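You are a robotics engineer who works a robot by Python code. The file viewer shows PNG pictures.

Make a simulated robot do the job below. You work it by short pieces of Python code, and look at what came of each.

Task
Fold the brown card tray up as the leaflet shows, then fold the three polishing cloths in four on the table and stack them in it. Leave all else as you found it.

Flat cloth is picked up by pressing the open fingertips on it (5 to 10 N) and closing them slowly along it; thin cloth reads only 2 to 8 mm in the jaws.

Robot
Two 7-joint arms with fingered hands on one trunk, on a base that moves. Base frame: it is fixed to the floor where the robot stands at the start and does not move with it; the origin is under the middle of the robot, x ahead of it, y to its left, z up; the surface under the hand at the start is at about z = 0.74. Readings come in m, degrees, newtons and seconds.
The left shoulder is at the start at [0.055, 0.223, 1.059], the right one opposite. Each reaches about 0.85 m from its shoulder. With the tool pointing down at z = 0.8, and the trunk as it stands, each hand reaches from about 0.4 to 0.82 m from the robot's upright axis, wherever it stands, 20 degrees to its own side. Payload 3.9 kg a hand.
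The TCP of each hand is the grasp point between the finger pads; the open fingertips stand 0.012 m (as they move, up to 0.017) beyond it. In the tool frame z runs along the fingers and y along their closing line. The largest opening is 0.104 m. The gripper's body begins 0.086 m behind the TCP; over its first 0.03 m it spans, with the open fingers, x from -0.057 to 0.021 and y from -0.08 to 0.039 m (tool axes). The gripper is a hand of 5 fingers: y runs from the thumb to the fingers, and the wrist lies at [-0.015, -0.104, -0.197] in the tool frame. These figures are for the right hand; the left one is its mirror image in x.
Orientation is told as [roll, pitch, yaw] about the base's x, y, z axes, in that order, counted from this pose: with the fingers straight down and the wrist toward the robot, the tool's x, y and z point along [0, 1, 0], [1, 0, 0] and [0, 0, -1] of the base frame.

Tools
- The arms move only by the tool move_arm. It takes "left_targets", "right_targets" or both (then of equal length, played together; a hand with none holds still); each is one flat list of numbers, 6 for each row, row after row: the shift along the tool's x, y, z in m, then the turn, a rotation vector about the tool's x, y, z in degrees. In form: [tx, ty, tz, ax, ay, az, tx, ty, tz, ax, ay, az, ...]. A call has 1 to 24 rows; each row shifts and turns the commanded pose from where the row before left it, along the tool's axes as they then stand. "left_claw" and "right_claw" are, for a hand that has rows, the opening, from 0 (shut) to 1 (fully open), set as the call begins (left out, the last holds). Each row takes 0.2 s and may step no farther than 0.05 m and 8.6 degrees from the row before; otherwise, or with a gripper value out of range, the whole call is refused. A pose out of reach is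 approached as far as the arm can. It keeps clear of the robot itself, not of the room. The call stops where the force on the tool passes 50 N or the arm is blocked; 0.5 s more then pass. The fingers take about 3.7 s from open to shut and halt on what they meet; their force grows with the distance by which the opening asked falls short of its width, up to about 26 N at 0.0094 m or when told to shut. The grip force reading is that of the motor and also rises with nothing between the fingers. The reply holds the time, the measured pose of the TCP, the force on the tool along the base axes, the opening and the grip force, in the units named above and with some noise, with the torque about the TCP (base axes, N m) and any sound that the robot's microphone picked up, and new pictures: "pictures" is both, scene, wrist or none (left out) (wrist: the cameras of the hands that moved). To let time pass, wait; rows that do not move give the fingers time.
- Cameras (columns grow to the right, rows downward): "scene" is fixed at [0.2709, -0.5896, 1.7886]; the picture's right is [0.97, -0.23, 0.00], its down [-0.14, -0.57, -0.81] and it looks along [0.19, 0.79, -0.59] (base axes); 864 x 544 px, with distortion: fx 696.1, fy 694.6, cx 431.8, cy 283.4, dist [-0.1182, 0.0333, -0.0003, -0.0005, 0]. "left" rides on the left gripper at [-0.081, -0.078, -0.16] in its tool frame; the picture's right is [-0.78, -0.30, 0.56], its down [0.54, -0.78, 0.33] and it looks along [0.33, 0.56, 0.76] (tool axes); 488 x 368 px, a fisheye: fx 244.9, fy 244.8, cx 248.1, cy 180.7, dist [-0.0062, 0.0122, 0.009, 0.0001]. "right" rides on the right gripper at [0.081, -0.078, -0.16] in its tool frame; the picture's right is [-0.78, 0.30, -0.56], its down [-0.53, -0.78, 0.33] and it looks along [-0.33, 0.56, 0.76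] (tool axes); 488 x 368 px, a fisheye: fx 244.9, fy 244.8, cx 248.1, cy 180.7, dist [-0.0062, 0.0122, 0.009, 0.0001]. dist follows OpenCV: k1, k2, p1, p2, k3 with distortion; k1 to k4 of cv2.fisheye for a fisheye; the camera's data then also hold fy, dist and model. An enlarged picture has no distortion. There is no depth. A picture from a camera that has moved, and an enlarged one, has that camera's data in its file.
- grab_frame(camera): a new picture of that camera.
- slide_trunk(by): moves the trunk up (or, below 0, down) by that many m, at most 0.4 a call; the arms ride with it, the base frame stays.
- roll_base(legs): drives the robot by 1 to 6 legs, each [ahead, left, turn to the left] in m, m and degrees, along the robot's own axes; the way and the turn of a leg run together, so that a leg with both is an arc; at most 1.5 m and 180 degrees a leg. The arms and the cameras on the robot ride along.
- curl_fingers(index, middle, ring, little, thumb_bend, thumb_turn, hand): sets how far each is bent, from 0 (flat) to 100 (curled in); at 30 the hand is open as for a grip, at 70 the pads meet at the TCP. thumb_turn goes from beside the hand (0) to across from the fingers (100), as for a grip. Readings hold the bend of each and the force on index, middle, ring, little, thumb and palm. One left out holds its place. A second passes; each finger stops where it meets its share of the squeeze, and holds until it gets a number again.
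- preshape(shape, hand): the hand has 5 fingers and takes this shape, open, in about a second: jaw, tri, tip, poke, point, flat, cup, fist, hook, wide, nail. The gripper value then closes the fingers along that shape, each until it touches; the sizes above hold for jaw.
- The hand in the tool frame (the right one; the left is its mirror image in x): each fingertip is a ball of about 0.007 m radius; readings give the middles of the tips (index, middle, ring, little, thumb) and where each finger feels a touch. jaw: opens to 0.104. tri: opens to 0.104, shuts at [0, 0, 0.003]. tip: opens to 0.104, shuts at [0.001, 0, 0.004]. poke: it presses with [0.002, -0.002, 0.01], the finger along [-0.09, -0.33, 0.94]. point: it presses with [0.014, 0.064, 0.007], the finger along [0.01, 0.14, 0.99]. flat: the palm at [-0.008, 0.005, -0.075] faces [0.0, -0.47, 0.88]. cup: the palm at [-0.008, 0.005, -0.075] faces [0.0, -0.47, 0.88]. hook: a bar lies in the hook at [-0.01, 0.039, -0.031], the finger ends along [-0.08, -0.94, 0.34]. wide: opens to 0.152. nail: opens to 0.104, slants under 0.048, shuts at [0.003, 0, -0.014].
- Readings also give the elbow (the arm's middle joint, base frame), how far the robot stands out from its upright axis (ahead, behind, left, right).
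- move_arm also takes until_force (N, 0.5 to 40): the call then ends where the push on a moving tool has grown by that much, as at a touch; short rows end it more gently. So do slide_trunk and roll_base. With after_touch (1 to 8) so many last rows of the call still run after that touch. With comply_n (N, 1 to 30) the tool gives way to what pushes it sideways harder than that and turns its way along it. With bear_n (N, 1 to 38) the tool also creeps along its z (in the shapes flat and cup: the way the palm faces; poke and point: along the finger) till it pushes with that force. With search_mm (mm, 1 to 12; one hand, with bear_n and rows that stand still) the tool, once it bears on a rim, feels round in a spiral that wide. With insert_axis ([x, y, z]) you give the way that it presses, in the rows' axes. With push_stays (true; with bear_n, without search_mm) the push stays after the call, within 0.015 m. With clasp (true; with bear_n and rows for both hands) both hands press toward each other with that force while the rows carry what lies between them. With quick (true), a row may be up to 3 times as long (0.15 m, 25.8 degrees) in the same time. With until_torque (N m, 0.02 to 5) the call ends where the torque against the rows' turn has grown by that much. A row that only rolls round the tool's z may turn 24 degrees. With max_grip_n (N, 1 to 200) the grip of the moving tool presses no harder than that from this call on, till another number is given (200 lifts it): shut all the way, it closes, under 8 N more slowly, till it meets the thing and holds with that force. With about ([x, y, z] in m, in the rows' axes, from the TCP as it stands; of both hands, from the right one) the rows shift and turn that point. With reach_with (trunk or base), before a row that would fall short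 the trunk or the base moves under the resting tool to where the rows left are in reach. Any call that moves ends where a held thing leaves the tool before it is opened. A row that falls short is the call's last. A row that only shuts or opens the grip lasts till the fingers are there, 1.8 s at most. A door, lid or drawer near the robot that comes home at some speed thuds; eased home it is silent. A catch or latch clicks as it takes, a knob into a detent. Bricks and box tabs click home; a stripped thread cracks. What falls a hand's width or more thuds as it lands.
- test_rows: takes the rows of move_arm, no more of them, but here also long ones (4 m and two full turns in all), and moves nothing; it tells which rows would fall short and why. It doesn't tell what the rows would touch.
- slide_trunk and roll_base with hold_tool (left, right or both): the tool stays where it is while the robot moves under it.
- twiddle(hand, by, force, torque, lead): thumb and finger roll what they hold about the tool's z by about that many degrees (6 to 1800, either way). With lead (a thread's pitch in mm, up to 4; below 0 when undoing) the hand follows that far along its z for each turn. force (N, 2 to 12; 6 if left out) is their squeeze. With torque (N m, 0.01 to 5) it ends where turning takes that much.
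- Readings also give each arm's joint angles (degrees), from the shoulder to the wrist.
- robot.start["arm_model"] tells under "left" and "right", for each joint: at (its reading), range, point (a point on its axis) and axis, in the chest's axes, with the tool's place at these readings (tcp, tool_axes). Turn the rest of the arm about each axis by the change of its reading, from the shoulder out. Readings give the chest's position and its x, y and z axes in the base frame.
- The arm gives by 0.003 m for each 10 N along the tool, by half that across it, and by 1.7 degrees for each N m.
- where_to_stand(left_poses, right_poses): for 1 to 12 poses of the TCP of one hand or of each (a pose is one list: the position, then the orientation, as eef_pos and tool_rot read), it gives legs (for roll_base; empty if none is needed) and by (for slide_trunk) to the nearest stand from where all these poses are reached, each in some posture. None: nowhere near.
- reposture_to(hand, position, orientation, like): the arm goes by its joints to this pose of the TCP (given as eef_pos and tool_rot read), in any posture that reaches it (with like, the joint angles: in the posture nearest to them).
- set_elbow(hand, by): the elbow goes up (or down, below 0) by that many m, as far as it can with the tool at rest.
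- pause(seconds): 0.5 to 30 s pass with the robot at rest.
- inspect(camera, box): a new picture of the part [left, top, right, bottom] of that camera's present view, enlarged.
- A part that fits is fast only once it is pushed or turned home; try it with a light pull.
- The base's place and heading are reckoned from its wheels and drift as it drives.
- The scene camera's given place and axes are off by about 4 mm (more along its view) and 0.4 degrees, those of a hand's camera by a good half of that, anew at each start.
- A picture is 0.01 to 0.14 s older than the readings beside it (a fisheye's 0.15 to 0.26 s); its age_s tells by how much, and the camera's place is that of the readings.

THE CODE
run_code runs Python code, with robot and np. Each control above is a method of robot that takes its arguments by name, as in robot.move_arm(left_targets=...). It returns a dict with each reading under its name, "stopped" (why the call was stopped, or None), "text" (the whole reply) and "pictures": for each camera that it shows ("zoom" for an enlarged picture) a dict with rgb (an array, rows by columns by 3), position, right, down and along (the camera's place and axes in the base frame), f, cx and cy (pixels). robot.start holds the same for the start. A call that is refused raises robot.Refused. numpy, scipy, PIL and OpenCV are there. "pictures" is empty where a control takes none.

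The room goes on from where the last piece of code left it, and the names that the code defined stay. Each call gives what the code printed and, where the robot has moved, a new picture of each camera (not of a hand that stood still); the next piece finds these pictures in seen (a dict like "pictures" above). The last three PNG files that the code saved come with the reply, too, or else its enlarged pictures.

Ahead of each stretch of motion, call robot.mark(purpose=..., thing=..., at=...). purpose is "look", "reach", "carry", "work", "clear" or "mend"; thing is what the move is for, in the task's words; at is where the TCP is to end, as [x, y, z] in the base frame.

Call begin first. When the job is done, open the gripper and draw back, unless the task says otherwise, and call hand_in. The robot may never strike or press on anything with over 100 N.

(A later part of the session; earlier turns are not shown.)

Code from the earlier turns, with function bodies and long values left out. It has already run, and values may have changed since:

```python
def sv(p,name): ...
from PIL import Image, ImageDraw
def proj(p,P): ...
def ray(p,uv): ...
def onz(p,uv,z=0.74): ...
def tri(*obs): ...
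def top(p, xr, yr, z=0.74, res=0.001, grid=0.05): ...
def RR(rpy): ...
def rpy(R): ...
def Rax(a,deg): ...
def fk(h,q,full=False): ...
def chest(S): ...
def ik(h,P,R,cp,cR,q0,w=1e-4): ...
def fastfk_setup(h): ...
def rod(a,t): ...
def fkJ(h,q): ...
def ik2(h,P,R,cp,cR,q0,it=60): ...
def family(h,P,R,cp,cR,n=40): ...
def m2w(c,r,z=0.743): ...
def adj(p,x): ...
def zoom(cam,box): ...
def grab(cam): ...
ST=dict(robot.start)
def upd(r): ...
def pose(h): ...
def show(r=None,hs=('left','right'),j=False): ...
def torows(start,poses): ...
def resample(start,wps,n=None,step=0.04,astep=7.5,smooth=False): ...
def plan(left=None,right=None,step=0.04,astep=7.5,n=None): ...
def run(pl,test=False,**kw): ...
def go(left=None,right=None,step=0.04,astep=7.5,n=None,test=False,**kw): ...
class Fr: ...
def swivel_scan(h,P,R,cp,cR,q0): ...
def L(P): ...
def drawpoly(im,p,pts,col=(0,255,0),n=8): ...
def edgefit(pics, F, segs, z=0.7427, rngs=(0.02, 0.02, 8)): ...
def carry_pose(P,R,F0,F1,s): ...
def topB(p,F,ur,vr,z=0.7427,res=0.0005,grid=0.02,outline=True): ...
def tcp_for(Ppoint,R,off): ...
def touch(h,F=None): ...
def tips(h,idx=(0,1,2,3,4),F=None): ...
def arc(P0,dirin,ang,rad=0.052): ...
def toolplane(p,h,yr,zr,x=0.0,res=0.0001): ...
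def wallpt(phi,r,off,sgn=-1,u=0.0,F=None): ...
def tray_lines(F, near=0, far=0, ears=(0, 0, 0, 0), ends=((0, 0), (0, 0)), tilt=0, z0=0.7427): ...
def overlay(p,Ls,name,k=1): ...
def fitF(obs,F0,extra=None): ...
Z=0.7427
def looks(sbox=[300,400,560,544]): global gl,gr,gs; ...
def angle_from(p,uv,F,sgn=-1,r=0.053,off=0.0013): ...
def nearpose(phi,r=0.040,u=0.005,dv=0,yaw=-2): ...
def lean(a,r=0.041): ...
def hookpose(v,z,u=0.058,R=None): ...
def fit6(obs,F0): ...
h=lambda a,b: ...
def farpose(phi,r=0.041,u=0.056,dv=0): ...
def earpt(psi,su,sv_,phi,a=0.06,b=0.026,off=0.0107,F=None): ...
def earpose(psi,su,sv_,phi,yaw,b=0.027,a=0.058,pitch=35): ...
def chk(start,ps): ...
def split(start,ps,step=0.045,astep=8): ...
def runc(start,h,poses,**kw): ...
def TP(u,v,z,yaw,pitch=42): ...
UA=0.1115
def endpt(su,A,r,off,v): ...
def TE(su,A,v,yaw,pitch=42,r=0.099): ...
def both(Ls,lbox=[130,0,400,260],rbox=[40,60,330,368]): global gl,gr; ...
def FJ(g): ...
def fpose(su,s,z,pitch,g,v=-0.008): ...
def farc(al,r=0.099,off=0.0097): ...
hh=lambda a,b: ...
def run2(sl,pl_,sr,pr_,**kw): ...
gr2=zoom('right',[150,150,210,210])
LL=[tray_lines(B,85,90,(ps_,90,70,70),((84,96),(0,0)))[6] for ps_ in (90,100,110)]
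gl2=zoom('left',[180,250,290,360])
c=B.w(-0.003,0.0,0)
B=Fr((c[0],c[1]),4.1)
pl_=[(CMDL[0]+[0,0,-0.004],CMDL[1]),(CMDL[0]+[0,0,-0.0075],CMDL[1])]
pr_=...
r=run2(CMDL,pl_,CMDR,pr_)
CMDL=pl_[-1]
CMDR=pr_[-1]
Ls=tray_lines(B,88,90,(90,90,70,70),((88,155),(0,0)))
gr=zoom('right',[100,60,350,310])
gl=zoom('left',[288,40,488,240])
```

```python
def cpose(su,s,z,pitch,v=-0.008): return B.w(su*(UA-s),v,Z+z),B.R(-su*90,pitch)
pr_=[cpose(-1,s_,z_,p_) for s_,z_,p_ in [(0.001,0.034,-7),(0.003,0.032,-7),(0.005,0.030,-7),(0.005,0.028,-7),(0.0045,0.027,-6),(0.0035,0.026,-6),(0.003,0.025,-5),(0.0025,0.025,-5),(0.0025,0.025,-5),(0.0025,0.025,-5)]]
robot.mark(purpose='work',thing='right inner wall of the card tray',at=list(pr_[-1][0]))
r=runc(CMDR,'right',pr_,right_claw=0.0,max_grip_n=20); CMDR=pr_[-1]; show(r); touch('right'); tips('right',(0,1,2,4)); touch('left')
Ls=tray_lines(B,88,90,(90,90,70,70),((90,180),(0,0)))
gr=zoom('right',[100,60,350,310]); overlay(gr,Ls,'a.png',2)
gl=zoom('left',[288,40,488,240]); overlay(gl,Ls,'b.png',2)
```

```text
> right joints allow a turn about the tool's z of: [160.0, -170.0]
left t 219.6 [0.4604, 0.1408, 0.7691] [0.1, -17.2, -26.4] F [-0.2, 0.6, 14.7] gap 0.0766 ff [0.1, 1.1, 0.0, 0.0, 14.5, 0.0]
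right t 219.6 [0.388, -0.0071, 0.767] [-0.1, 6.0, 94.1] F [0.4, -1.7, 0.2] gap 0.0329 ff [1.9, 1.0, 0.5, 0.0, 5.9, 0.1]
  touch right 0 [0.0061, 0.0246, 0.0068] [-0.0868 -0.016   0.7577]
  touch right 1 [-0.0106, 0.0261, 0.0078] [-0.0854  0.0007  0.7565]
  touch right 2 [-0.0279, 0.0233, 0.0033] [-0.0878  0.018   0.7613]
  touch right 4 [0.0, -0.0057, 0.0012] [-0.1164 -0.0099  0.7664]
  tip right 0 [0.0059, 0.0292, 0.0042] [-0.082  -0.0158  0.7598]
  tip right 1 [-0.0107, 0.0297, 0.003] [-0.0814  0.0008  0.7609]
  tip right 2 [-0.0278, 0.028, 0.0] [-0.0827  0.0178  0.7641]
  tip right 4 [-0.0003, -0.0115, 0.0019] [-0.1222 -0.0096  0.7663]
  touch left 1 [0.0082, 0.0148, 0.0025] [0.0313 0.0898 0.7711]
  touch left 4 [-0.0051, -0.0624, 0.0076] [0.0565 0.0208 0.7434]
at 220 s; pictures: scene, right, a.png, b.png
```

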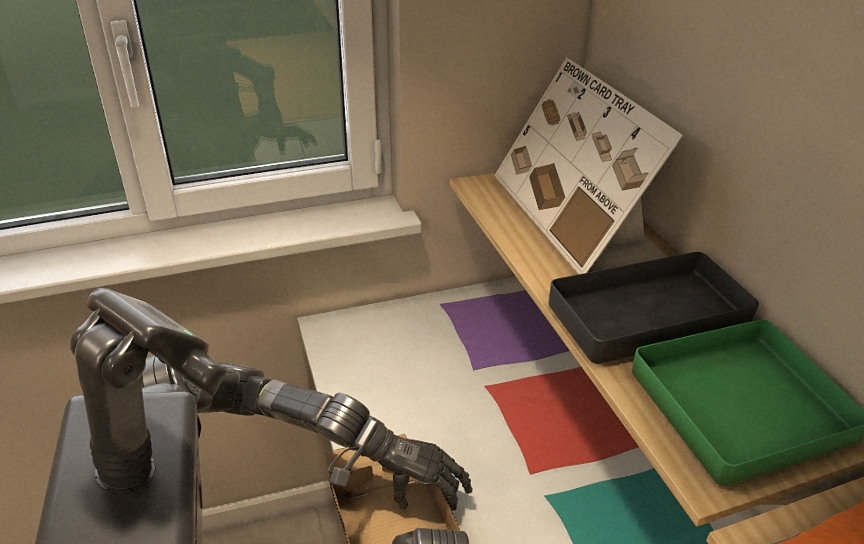

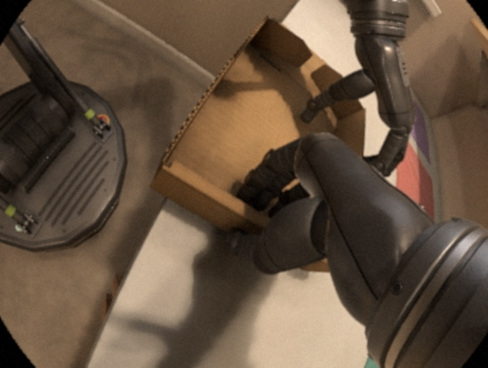

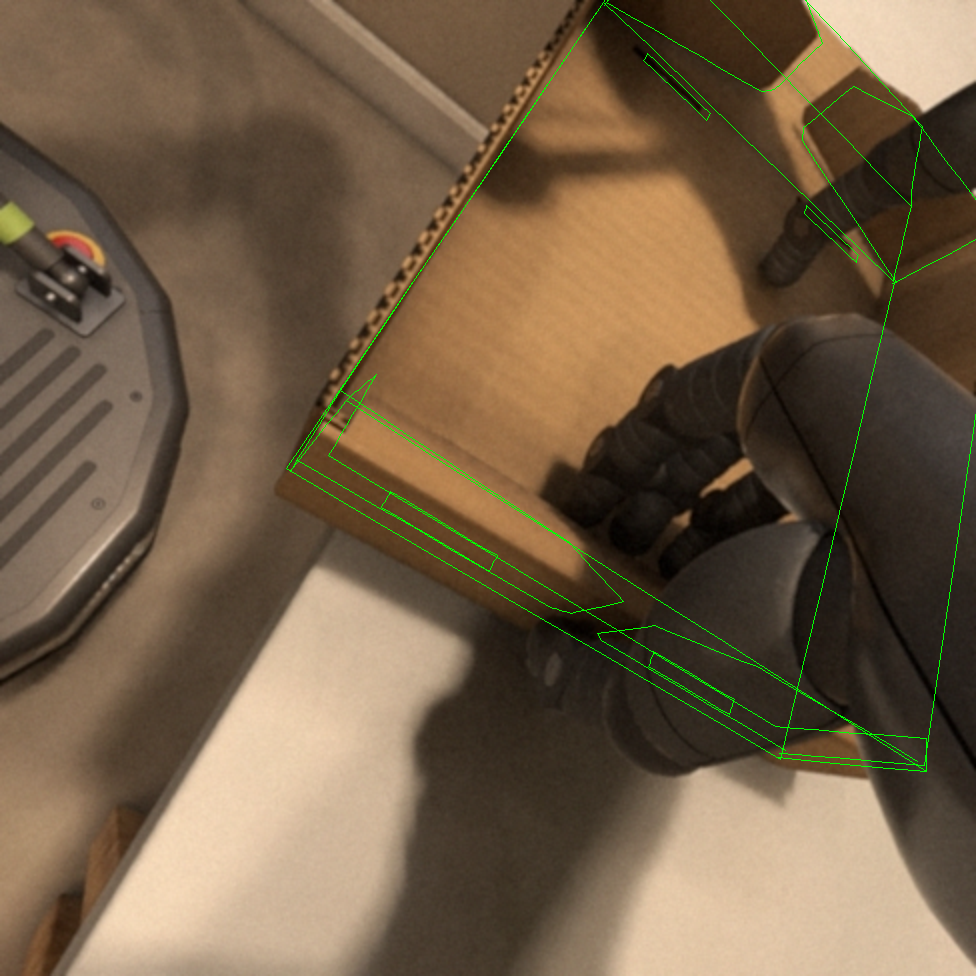

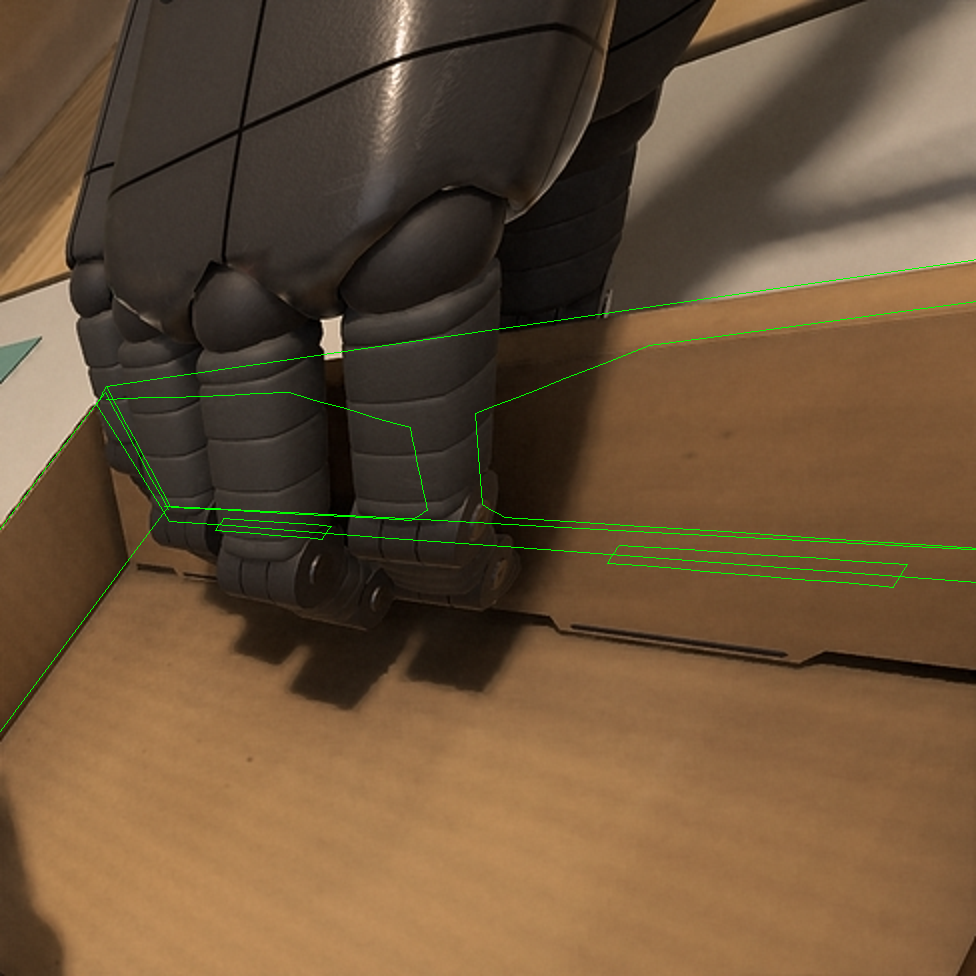

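```python
r=runc(CMDR,'right',[CMDR]*5,right_claw=0.0,max_grip_n=200); show(r); touch('right'); tips('right',(0,1,2,4)); print(ST['right_gripper_force'],ST['right_bend'])
gl=zoom('left',[328,110,488,210]); overlay(gl,Ls,'b.png',2)
```

```text
> right joints allow a turn about the tool's z of: [160.0, -170.0]
left t 221.9 [0.4604, 0.1408, 0.769] [0.2, -17.2, -26.4] F [-0.1, 1.1, 14.4] gap 0.077 ff [0.0, 1.1, 0.0, 0.0, 14.5, 0.0]
right t 221.9 [0.3882, -0.0087, 0.767] [-0.1, 6.0, 94.2] F [-0.4, -6.5, 1.4] gap 0.024 ff [7.4, 3.6, 2.8, 0.1, 21.7, 0.1]
  touch right 0 [0.0051, 0.0187, 0.0048] [-0.0941 -0.015   0.7603]
  touch right 1 [-0.0125, 0.0212, 0.0079] [-0.0919  0.0026  0.7569]
  touch right 2 [-0.0267, 0.018, 0.0018] [-0.0944  0.0168  0.7634]
  touch right 4 [0.0004, -0.0041, 0.0013] [-0.1164 -0.0103  0.7661]
  tip right 0 [0.006, 0.0233, 0.0027] [-0.0893 -0.0159  0.7619]
  tip right 1 [-0.0112, 0.0249, 0.0029] [-0.0877  0.0013  0.7615]
  tip right 2 [-0.0277, 0.0236, -0.0004] [-0.0886  0.0178  0.765 ]
  tip right 4 [0.0001, -0.008, 0.0027] [-0.1204 -0.0099  0.7652]
26.4 [58.0, 57.0, 59.0, 58.0, 67.0, 100.0]
at 222 s; pictures: scene, right, b.png
```

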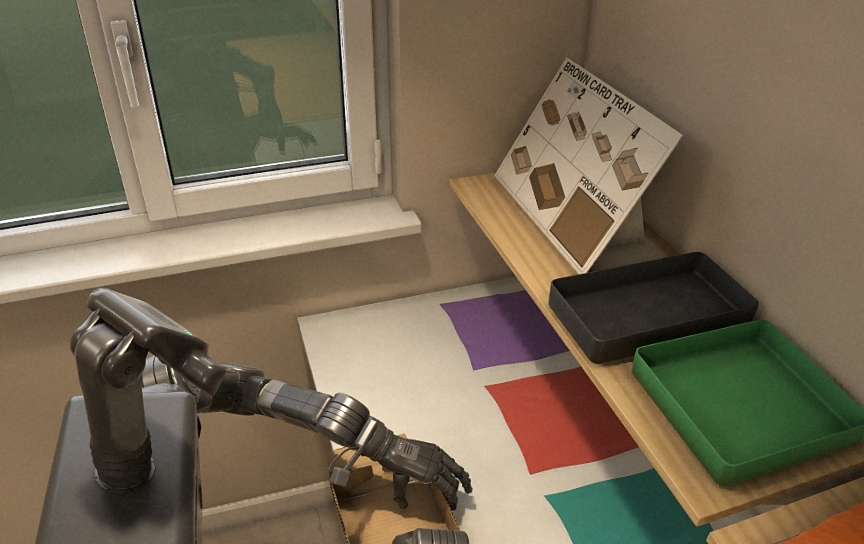

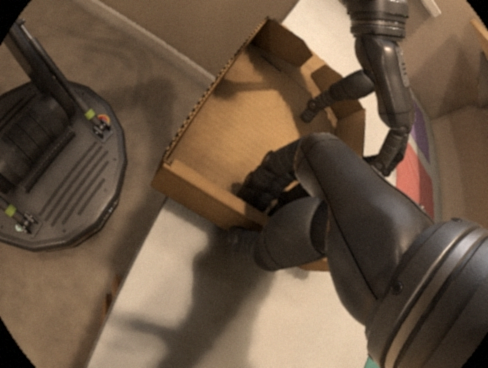

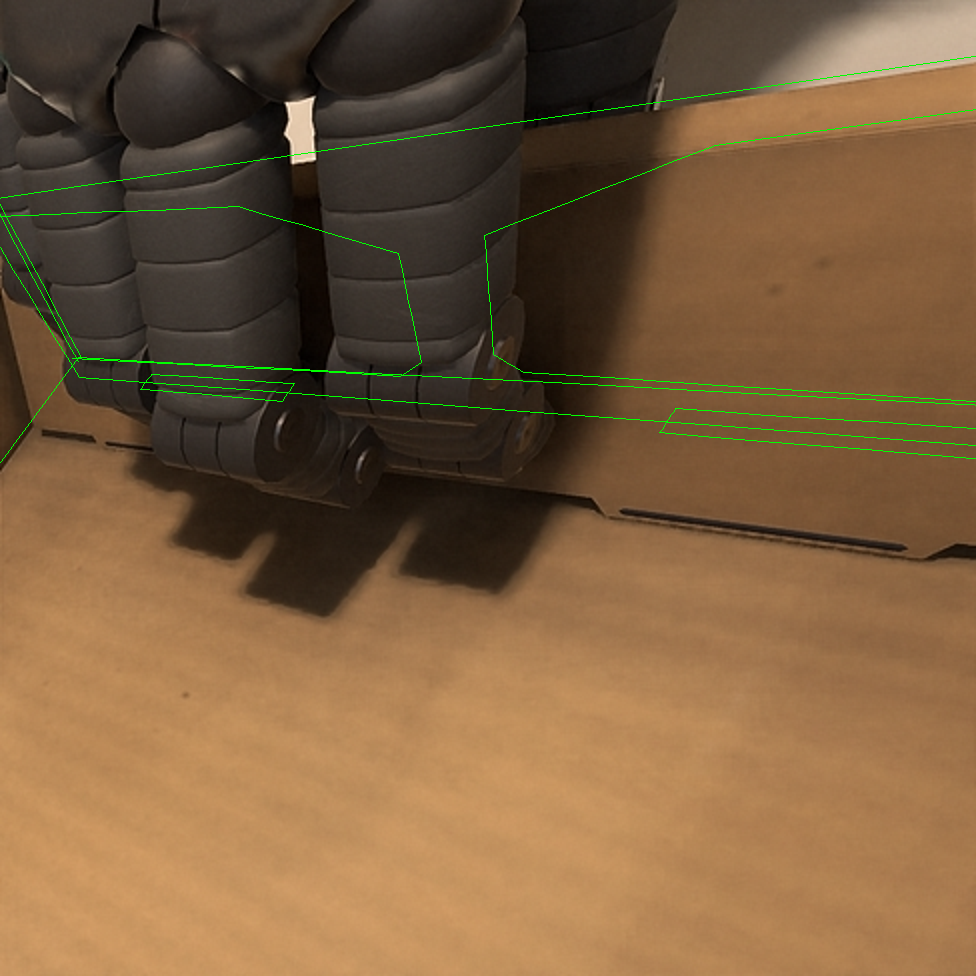

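```python
pr_=[cpose(-1,s_,0.025,-5) for s_ in (0.001,-0.0005,-0.002,-0.003,-0.003,-0.003)]
r=runc(CMDR,'right',pr_); CMDR=pr_[-1]; show(r); touch('right'); tips('right',(0,1,2,4)); print(ST['right_gripper_force'],ST['right_bend']); touch('left')
gl=zoom('left',[328,110,488,210]); overlay(gl,Ls,'b.png',2)
```

```text
> right joints allow a turn about the tool's z of: [160.0, -170.0]
left t 223.8 [0.4605, 0.1412, 0.769] [0.1, -17.2, -26.4] F [-0.1, 0.6, 14.5] gap 0.0766 ff [0.1, 1.0, 0.0, 0.0, 14.5, 0.0]
right t 223.8 [0.3884, -0.0124, 0.767] [-0.2, 5.9, 94.3] F [0.5, -0.5, 0.3] gap 0.0223 ff [8.2, 4.4, 4.3, 0.0, 18.6, 0.0]
  touch right 0 [0.0068, 0.0186, 0.0048] [-0.0979 -0.0168  0.7603]
  touch right 1 [-0.0114, 0.0192, 0.0045] [-0.0972  0.0014  0.7606]
  touch right 2 [-0.0281, 0.0181, 0.0023] [-0.098   0.0181  0.7629]
  touch right 4 [-0.0001, -0.0001, 0.0011] [-0.1161 -0.0098  0.7659]
  tip right 0 [0.006, 0.0233, 0.0027] [-0.093  -0.016   0.7619]
  tip right 1 [-0.011, 0.0241, 0.0033] [-0.0922  0.001   0.7613]
  tip right 2 [-0.0286, 0.0226, -0.0001] [-0.0933  0.0186  0.7649]
  tip right 4 [0.0, -0.0053, 0.0009] [-0.1213 -0.0099  0.7666]
25.8 [58.0, 57.0, 58.0, 60.0, 73.0, 100.0]
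  touch left 1 [0.0071, 0.015, 0.0025] [0.0306 0.0896 0.7711]
  touch left 4 [-0.0053, -0.0618, 0.0076] [0.0564 0.0214 0.7435]
at 225 s; pictures: scene, right, b.png
```

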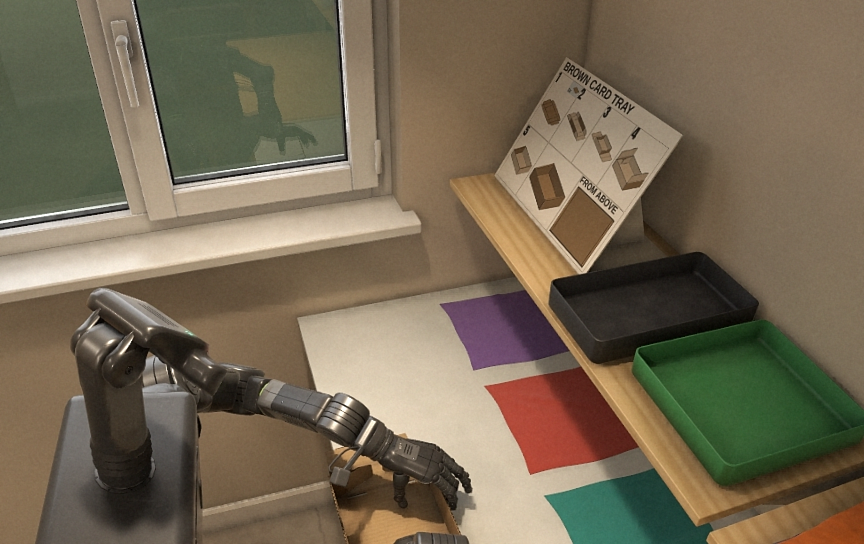

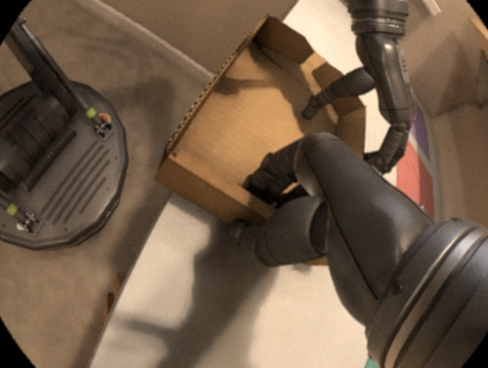

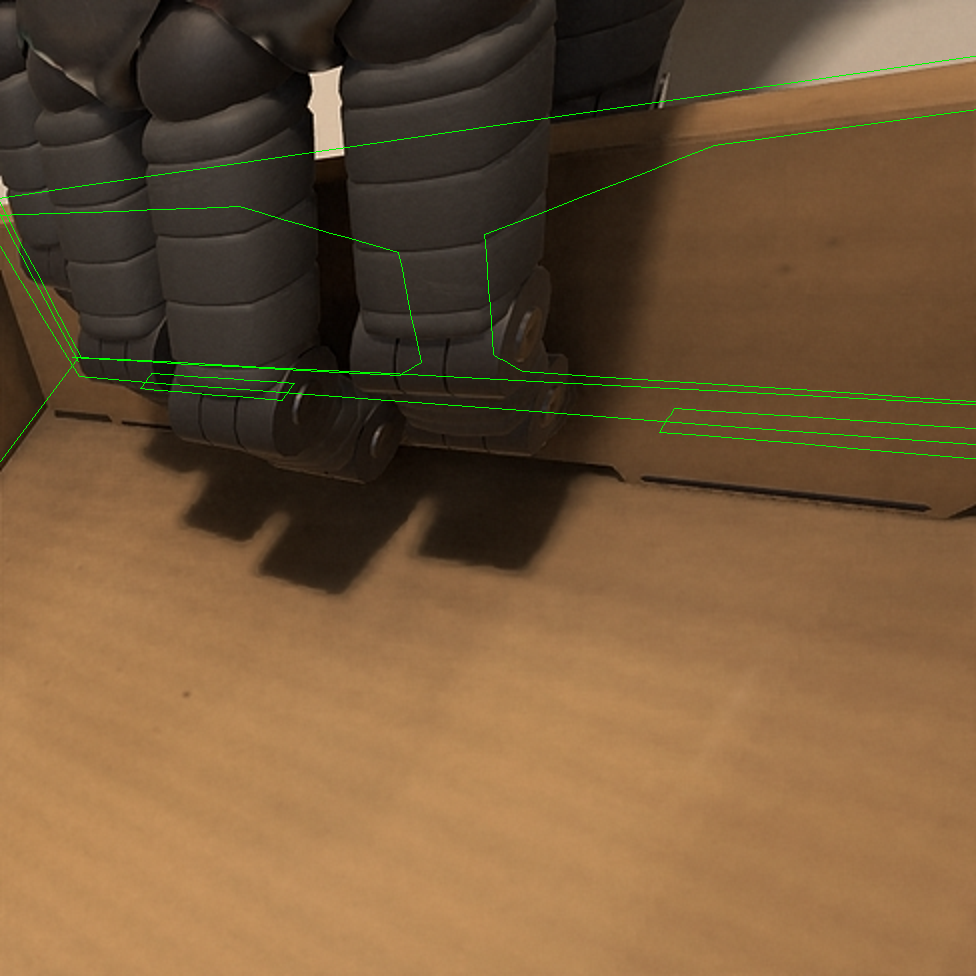

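```python
pr_=[cpose(-1,s_,0.025,-5) for s_ in (-0.0045,-0.006,-0.007,-0.008,-0.008,-0.008)]
r=runc(CMDR,'right',pr_); CMDR=pr_[-1]; show(r); touch('right'); tips('right',(0,1,2,4)); print(ST['right_gripper_force'],ST['right_bend']); touch('left')
gl=zoom('left',[328,110,488,210]); overlay(gl,Ls,'b.png',2)
```

```text
> right joints allow a turn about the tool's z of: [160.0, -170.0]
left t 226.1 [0.4604, 0.1416, 0.769] [0.1, -17.2, -26.4] F [0.0, 0.4, 14.6] gap 0.077 ff [0.0, 1.1, 0.0, 0.1, 14.7, 0.0]
right t 226.1 [0.3877, -0.0159, 0.7671] [0.0, 6.0, 94.1] F [-1.5, 2.5, 0.5] gap 0.0127 ff [9.7, 5.1, 4.7, 1.0, 18.0, 0.0]
  touch right 0 [0.005, 0.015, 0.0039] [-0.1048 -0.0159  0.7617]
  touch right 1 [-0.011, 0.0157, 0.003] [-0.104   0.0001  0.7625]
  touch right 2 [-0.0277, 0.0142, 0.0002] [-0.1052  0.0168  0.7654]
  touch right 3 [-0.0424, 0.012, -0.0109] [-0.1063  0.0315  0.7767]
  touch right 4 [-0.0002, 0.0047, 0.0004] [-0.1147 -0.0107  0.7662]
  tip right 0 [0.0059, 0.0188, 0.0025] [-0.1009 -0.0168  0.7626]
  tip right 1 [-0.01, 0.0197, 0.0034] [-0.1001 -0.0009  0.7617]
  tip right 2 [-0.0274, 0.0187, 0.0004] [-0.1008  0.0165  0.7647]
  tip right 4 [0.0005, -0.0004, 0.0012] [-0.1199 -0.0114  0.7659]
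25.8 [62.0, 61.0, 61.0, 63.0, 73.0, 100.0]
  touch left 1 [0.0082, 0.0141, 0.0024] [0.0324 0.0893 0.7709]
  touch left 4 [-0.0064, -0.062, 0.008] [0.0559 0.0207 0.743 ]
at 226 s; pictures: scene, right, b.png
```

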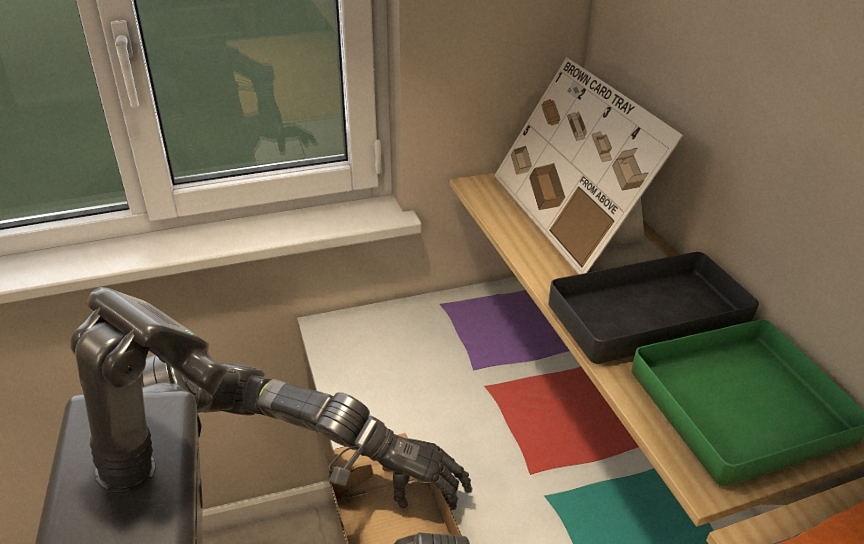

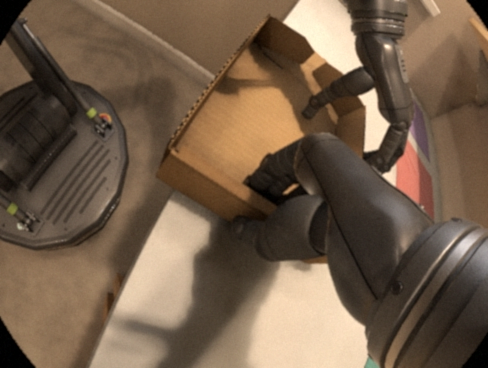

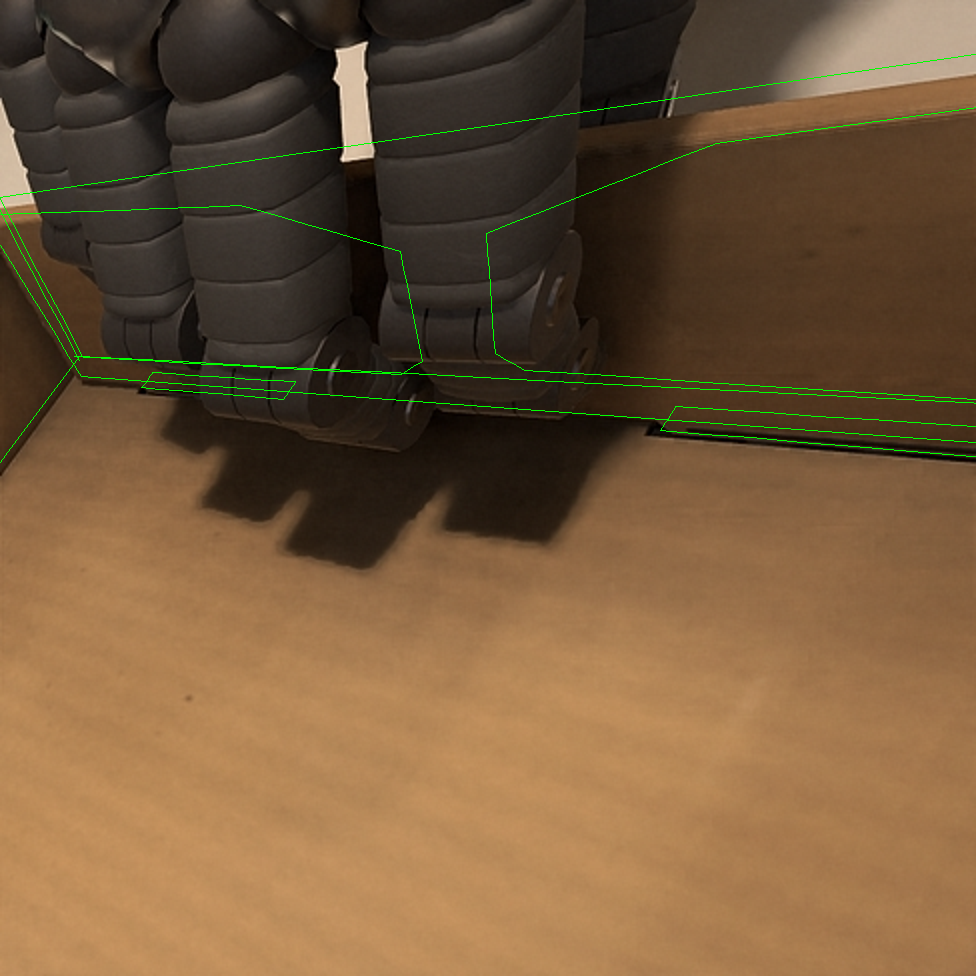

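```python
print(r['text'])
gl=zoom('left',[425,135,488,180]); im=gl['rgb'].astype(float); Image.fromarray(np.clip(255*(im/255)**0.6,0,255).astype(np.uint8)).resize((976,int(976*im.shape[0]/im.shape[1]))).save('b.png')
gr=zoom('right',[150,130,230,210]); Image.fromarray(gr['rgb']).resize((976,976)).save('a.png')
```

```text
time: 226.1
left_eef_pos: [0.4604, 0.1416, 0.769]
left_tool_rot: [0.1, -17.2, -26.4]
left_force: [0.0, 0.4, 14.6]
left_mean force: [-0.09, 0.32, 14.93]
left_torque: [0.27, 0.74, -0.02]
left_finger_gap: 0.077
left_gripper_force: 8.4
left_shape: fingers
left_bend: [48.0, 60.0, 30.0, 31.0, 38.0, 98.0]
left_finger forces: [0.0, 1.1, 0.0, 0.1, 14.7, 0.0]
left_fingertips: [[-0.0061, 0.036, 0.0036], [0.0111, 0.0182, 0.0041], [0.0265, 0.0601, -0.0002], [0.0431, 0.0562, -0.0189], [-0.0026, -0.0562, 0.0008]]
left_touch: [-, [0.0082, 0.0141, 0.0024], -, -, [-0.0064, -0.062, 0.008]]
left_joint angles: [25.2, 44.1, -32.2, 130.4, 25.9, -62.0, 27.9]
left_elbow: [0.139, 0.444, 0.832]
right_eef_pos: [0.3877, -0.0159, 0.7671]
right_tool_rot: [0.0, 6.0, 94.1]
right_force: [-1.5, 2.5, 0.5]
right_mean force: [-1.21, 2.45, 0.18]
right_torque: [-0.09, 0.0, 0.18]
right_finger_gap: 0.0127
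right_gripper_force: 25.8
right_shape: jaw
right_bend: [62.0, 61.0, 61.0, 63.0, 73.0, 100.0]
right_finger forces: [9.7, 5.1, 4.7, 1.0, 18.0, 0.0]
right_fingertips: [[0.0059, 0.0188, 0.0025], [-0.01, 0.0197, 0.0034], [-0.0274, 0.0187, 0.0004], [-0.0413, 0.0188, -0.0127], [0.0005, -0.0004, 0.0012]]
right_touch: [[0.005, 0.015, 0.0039], [-0.011, 0.0157, 0.003], [-0.0277, 0.0142, 0.0002], [-0.0424, 0.012, -0.0109], [-0.0002, 0.0047, 0.0004]]
right_joint angles: [77.2, 33.6, -80.2, 112.3, 82.2, -64.9, -19.4]
right_elbow: [0.32, -0.388, 0.958]
right joints allow a turn about the tool's z of: [160.0, -170.0]
trunk travel left (down, up): [-0.183, 0.208]
robot x, y, heading: [0.0027, -0.001, 0.1]
stands out: [0.53, 0.42, 0.52, 0.45]
chest position: [0.0152, 0.0006, 1.0652]
chest axes: [[0.9879, 0.0001, -0.1552], [-0.0002, 1.0, -0.0004], [0.1552, 0.0005, 0.9879]]
at 226 s; pictures: b.png, a.png
```

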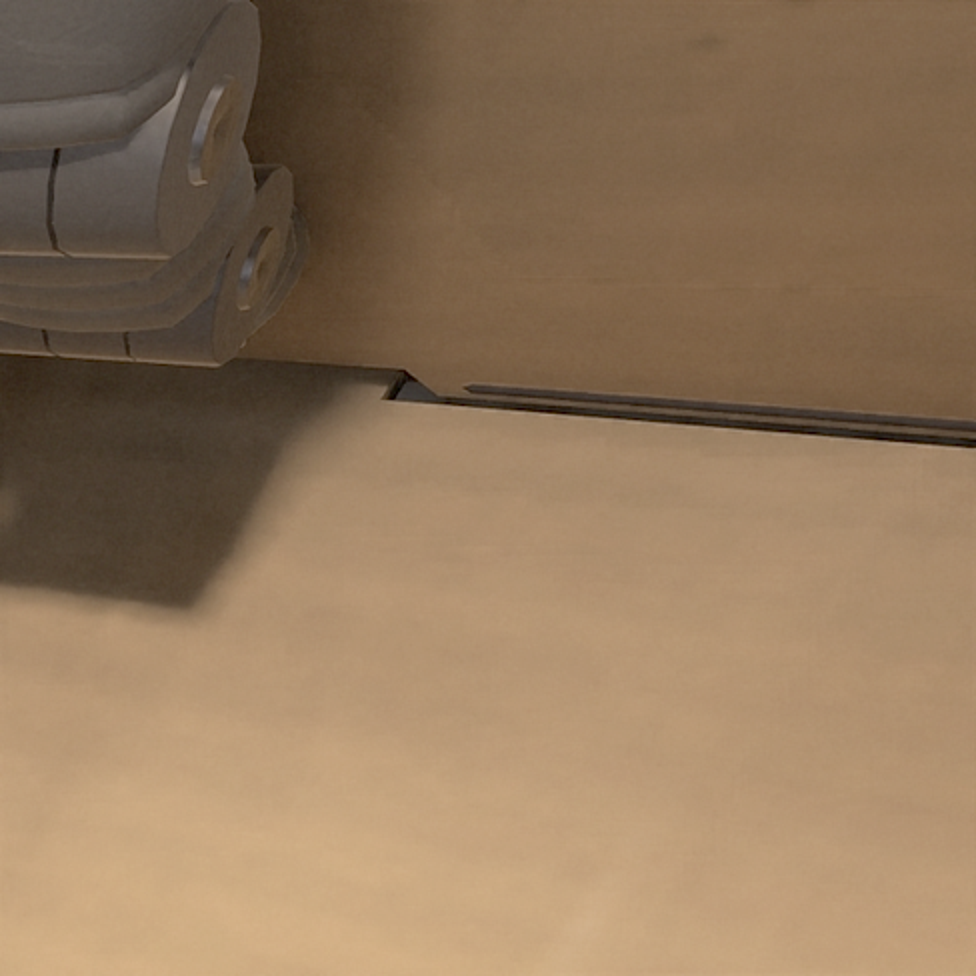

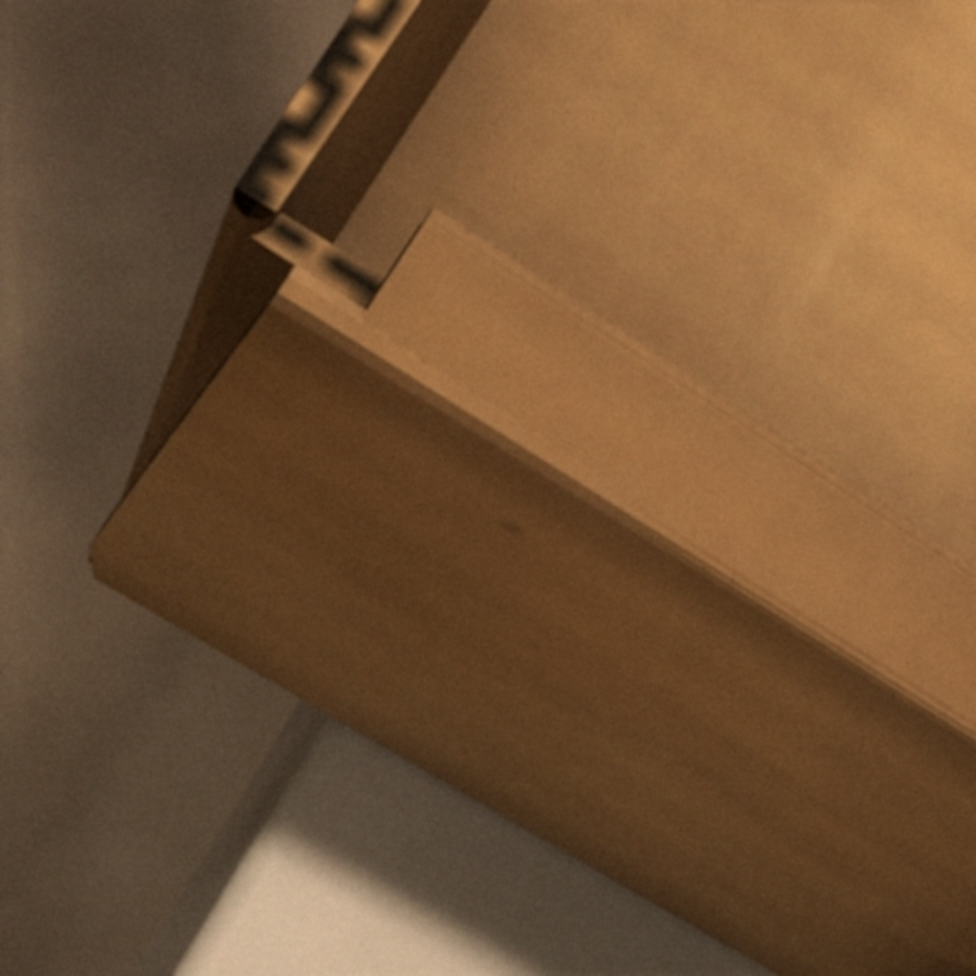

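```python
pr_=[cpose(-1,s_,z_,p_) for s_,z_,p_ in [(-0.008,0.023,-7),(-0.008,0.021,-9),(-0.0075,0.019,-11),(-0.0075,0.018,-12),(-0.0075,0.018,-12)]]
robot.mark(purpose='work',thing='tabs of the right inner wall',at=list(pr_[-1][0]))
r=runc(CMDR,'right',pr_); CMDR=pr_[-1]; show(r); touch('right'); print([l for l in r['text'].split('\n') if 'sound' in l or 'click' in l or 'hear' in l])
gl=zoom('left',[425,135,488,180]); im=gl['rgb'].astype(float); Image.fromarray(np.clip(255*(im/255)**0.6,0,255).astype(np.uint8)).resize((976,int(976*im.shape[0]/im.shape[1]))).save('b.png')
```

```text
> right joints allow a turn about the tool's z of: [160.0, -170.0]
left t 227.4 [0.46, 0.1415, 0.7691] [0.1, -17.2, -26.4] F [0.6, 0.7, 14.7] gap 0.0766 ff [0.1, 1.5, 0.0, 0.1, 14.9, 0.0]
right t 227.4 [0.3875, -0.0146, 0.767] [-0.4, 12.5, 94.1] F [-2.2, 1.7, 10.7] gap 0.0123 ff [11.0, 5.5, 4.4, 0.1, 19.6, 0.0]
  touch right 0 [0.0052, 0.0144, 0.0041] [-0.1049 -0.0162  0.7598]
  touch right 1 [-0.0113, 0.0142, 0.0036] [-0.1049  0.0003  0.7605]
  touch right 2 [-0.027, 0.0123, -0.0004] [-0.1059  0.016   0.7649]
  touch right 4 [0.0001, 0.0035, 0.0009] [-0.1148 -0.0111  0.7654]
[]
at 227 s; pictures: scene, right, b.png
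```

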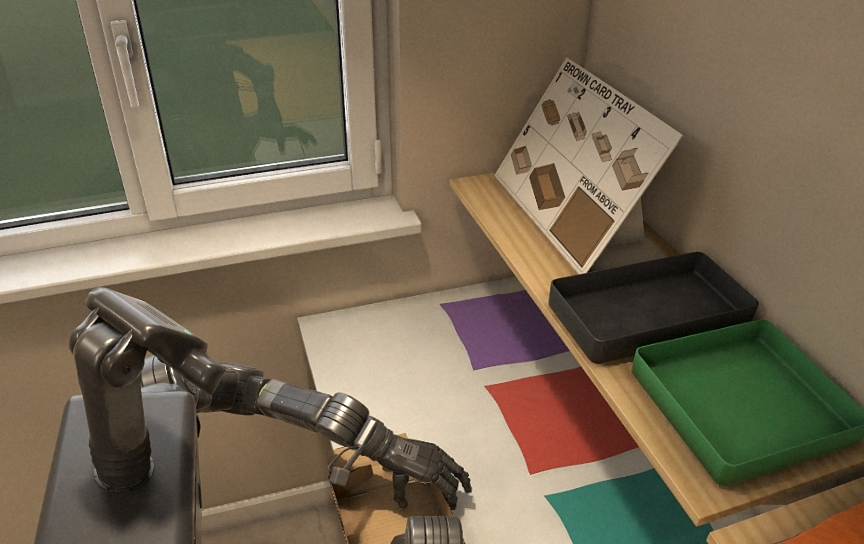

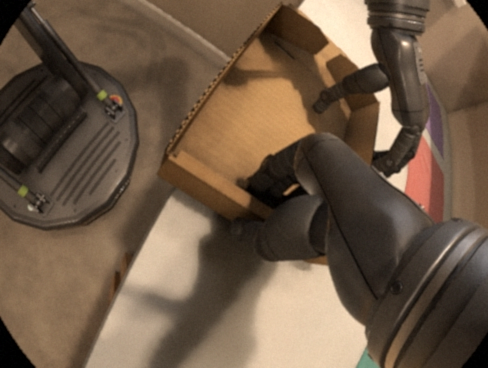

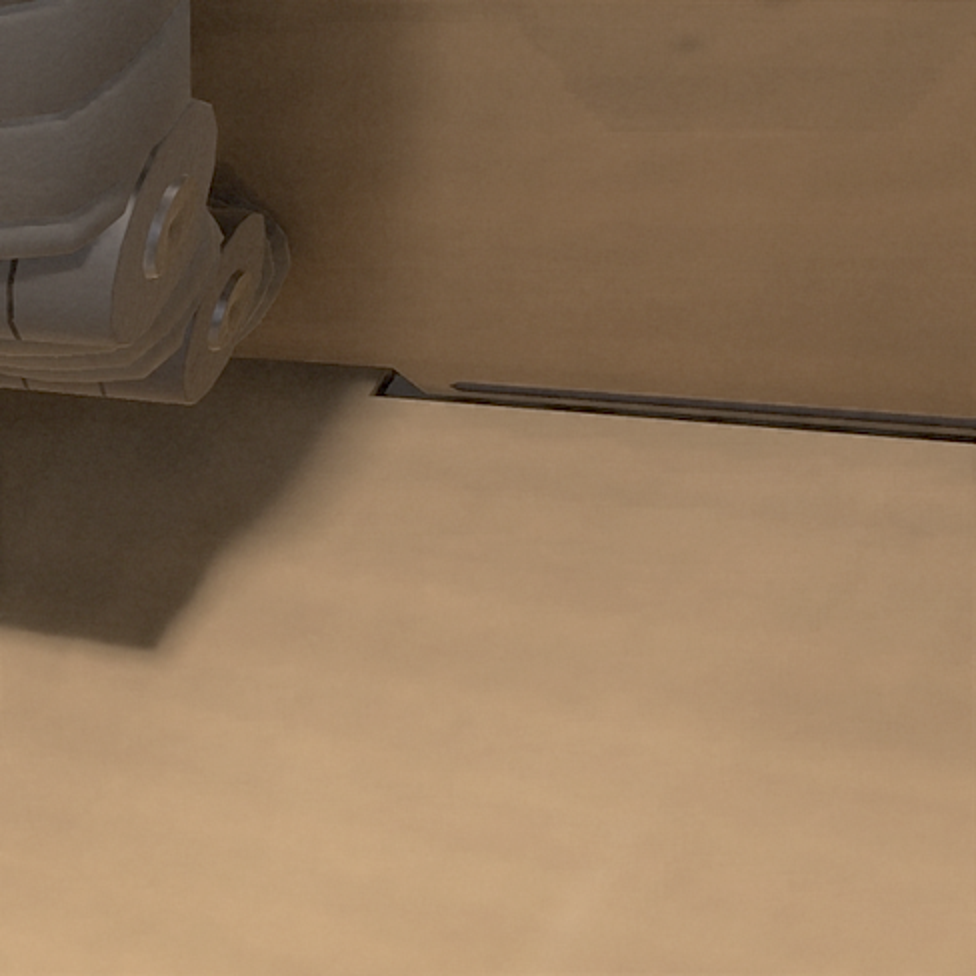

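```python
print([k for k in ST.keys()][38:])
def gam(p,name,g=0.6,size=976):
    im=p['rgb'].astype(float); Image.fromarray(np.clip(255*(im/255)**g,0,255).astype(np.uint8)).resize((size,int(size*im.shape[0]/im.shape[1])),Image.BICUBIC).save(name)
gl=zoom('left',[325,105,386,151]); gam(gl,'a.png')
gl2=zoom('left',[427,125,488,186]); gam(gl2,'b.png')
for nm,p,uv in [('slot front left',gl2,None)]: pass
pl=grab('left'); sv(pl,'c.png'); print(pl['position'], np.round(B.l(pl['position']),3))
```

```text
['left_touch', 'stopped in row 4 (left hand)', 'left_mean force', 'right_mean force', 'stopped in row 8 (left hand)', 'stopped in row 5 (right hand)', 'right_touch', 'right_still pressing with', 'stopped in row 6 (right hand)']
[0.3159 0.1232 0.8982] [ 0.025 -0.073  0.898]
at 227 s; pictures: a.png, b.png, c.png
```

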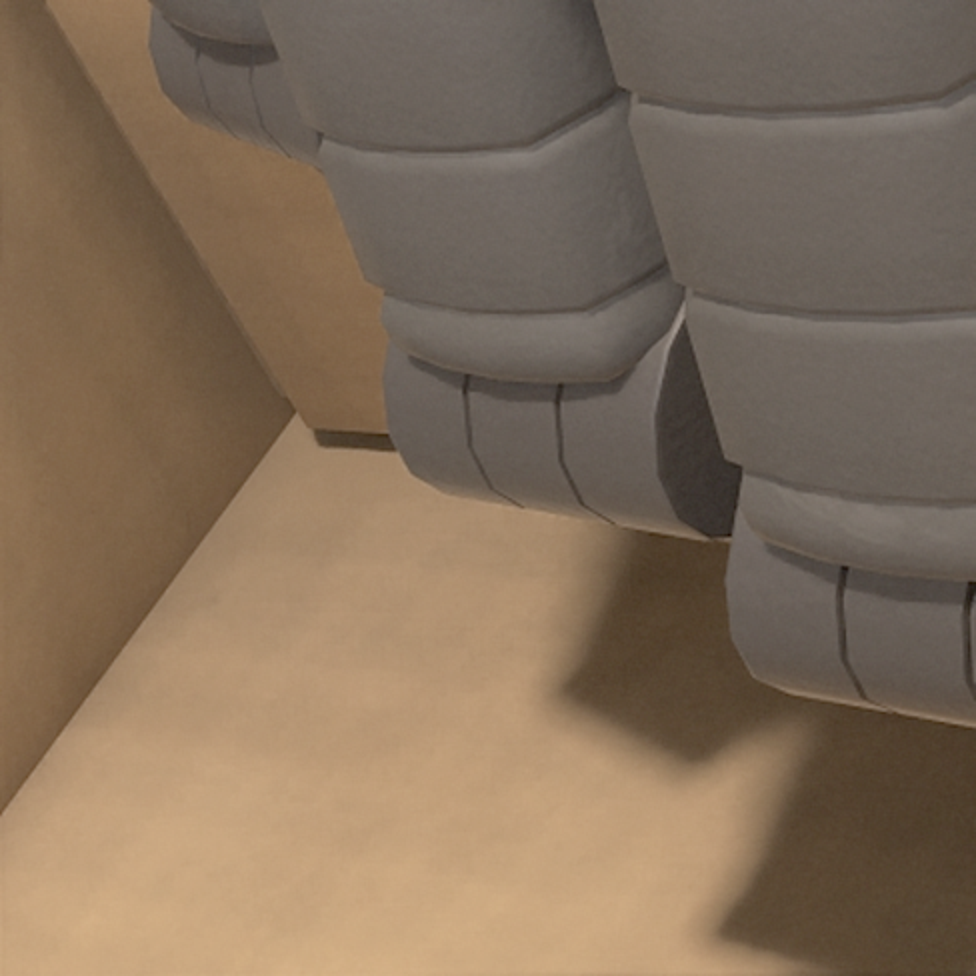

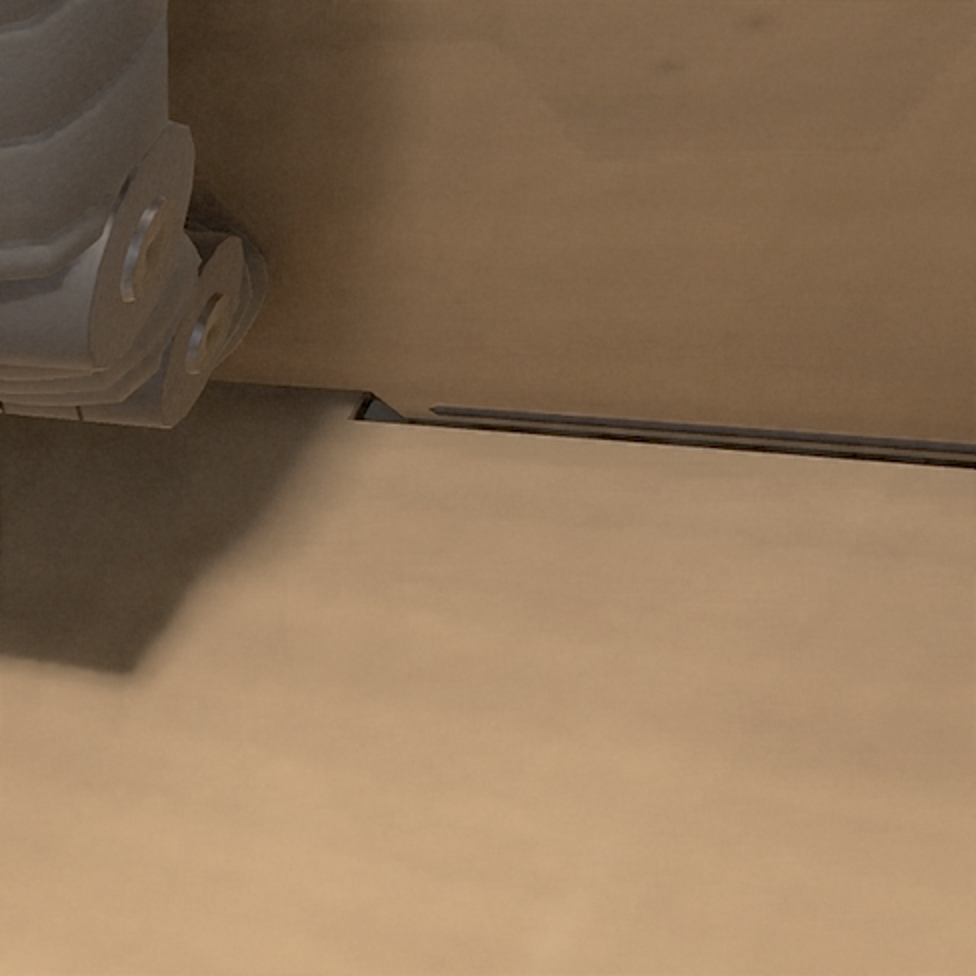

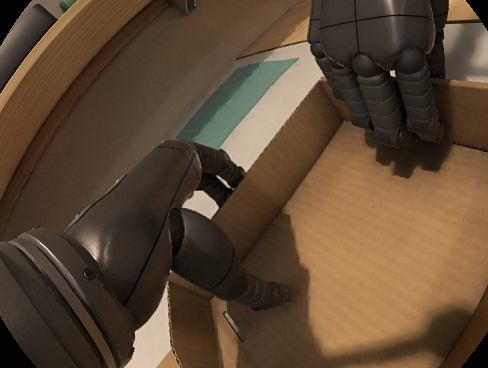

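```python
PK=np.array([-0.002,-0.002,0.01])
Rp=B.R(-90,17,0); 
for ro in (8,-8):
    Rt=B.R(-90,17,ro); print(ro,'finger dir (u,v,z)',np.round([ (Rt@np.array([0.09,-0.33,0.94]))@B.u,(Rt@np.array([0.09,-0.33,0.94]))@B.v,(Rt@np.array([0.09,-0.33,0.94]))[2]],2))
```

```text
8 finger dir (u,v,z) [ 0.05  0.22 -0.97]
-8 finger dir (u,v,z) [ 0.04 -0.04 -1.  ]
at 227 s; pictures: none, as the robot has not moved
```

```python
Rp=B.R(-88,18,-12)
Pp=tcp_for(B.w(-0.108,0.068,Z+0.056),Rp,PK)
robot.mark(purpose='reach',thing='top of the right end wall',at=list(Pp))
Pa,Ra=pose('left')
up=[(Pa+[0.004,0,0.02],Ra),(Pa+[0.004,0,0.05],B.R(-36,19))]
r=runc(CMDL,'left',up); 
r=upd(robot.preshape(shape='poke',hand='left')); tips('left')
way=[(B.w(-0.04,0.085,Z+0.088),B.R(-70,19,-8)),(Pp+[0.004,0,0.022],Rp),(Pp+[0,0,0.012],Rp)]
rt=go(left=way,test=True)
if 'every row' in rt['text']:
    r=go(left=way); show(r); tips('left'); touch('left')
    gl=zoom('left',[170,100,350,280]); overlay(gl,Ls,'a.png',2)
    gr=zoom('right',[230,130,430,330]); overlay(gr,Ls,'b.png',2)
```

```text
tip left 0 [-0.0022, 0.0048, 0.0036] [0.0267 0.0788 0.8174]
  tip left 1 [0.0089, -0.0046, -0.0429] [0.05   0.0655 0.8581]
  tip left 2 [0.0244, -0.0066, -0.0503] [0.0652 0.071  0.8644]
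  tip left 3 [0.0374, -0.0079, -0.0556] [0.0775 0.0762 0.8689]
  tip left 4 [-0.0111, 0.0011, -0.0369] [0.0295 0.0598 0.8543]
8 rows; test: every row is in reach
left fingertips at the last pose, as now bent (base frame): [[0.467, -0.004, 0.819], [0.485, 0.02, 0.858], [0.501, 0.025, 0.86], [0.514, 0.03, 0.863], [0.465, 0.012, 0.858]]
  > left joints allow a turn about the tool's z of: [140.0, -190.0]
left t 232.4 [0.469, 0.002, 0.8208] [-11.9, -18.0, -84.4] F [-0.3, 0.0, -0.3] gap 0.0 ff [0.0, 0.1, 0.1, 0.0, 0.0, 0.1]
right t 232.4 [0.3883, -0.0147, 0.7675] [-0.2, 12.5, 94.3] F [0.1, 0.6, 3.1] gap 0.0122 ff [11.6, 4.1, 3.4, 0.0, 19.0, 0.1]
  tip left 0 [-0.0023, 0.0011, 0.0023] [-0.109   0.0688  0.8195]
  tip left 1 [0.0098, -0.0038, -0.0476] [-0.0894  0.0904  0.862 ]
  tip left 2 [0.0252, -0.0073, -0.0549] [-0.0844  0.1069  0.8647]
  tip left 3 [0.0369, -0.0088, -0.0617] [-0.0814  0.1197  0.8683]
  tip left 4 [-0.0067, -0.0033, -0.0405] [-0.0915  0.0729  0.8588]
at 232 s; pictures: scene, left, a.png, b.png
```

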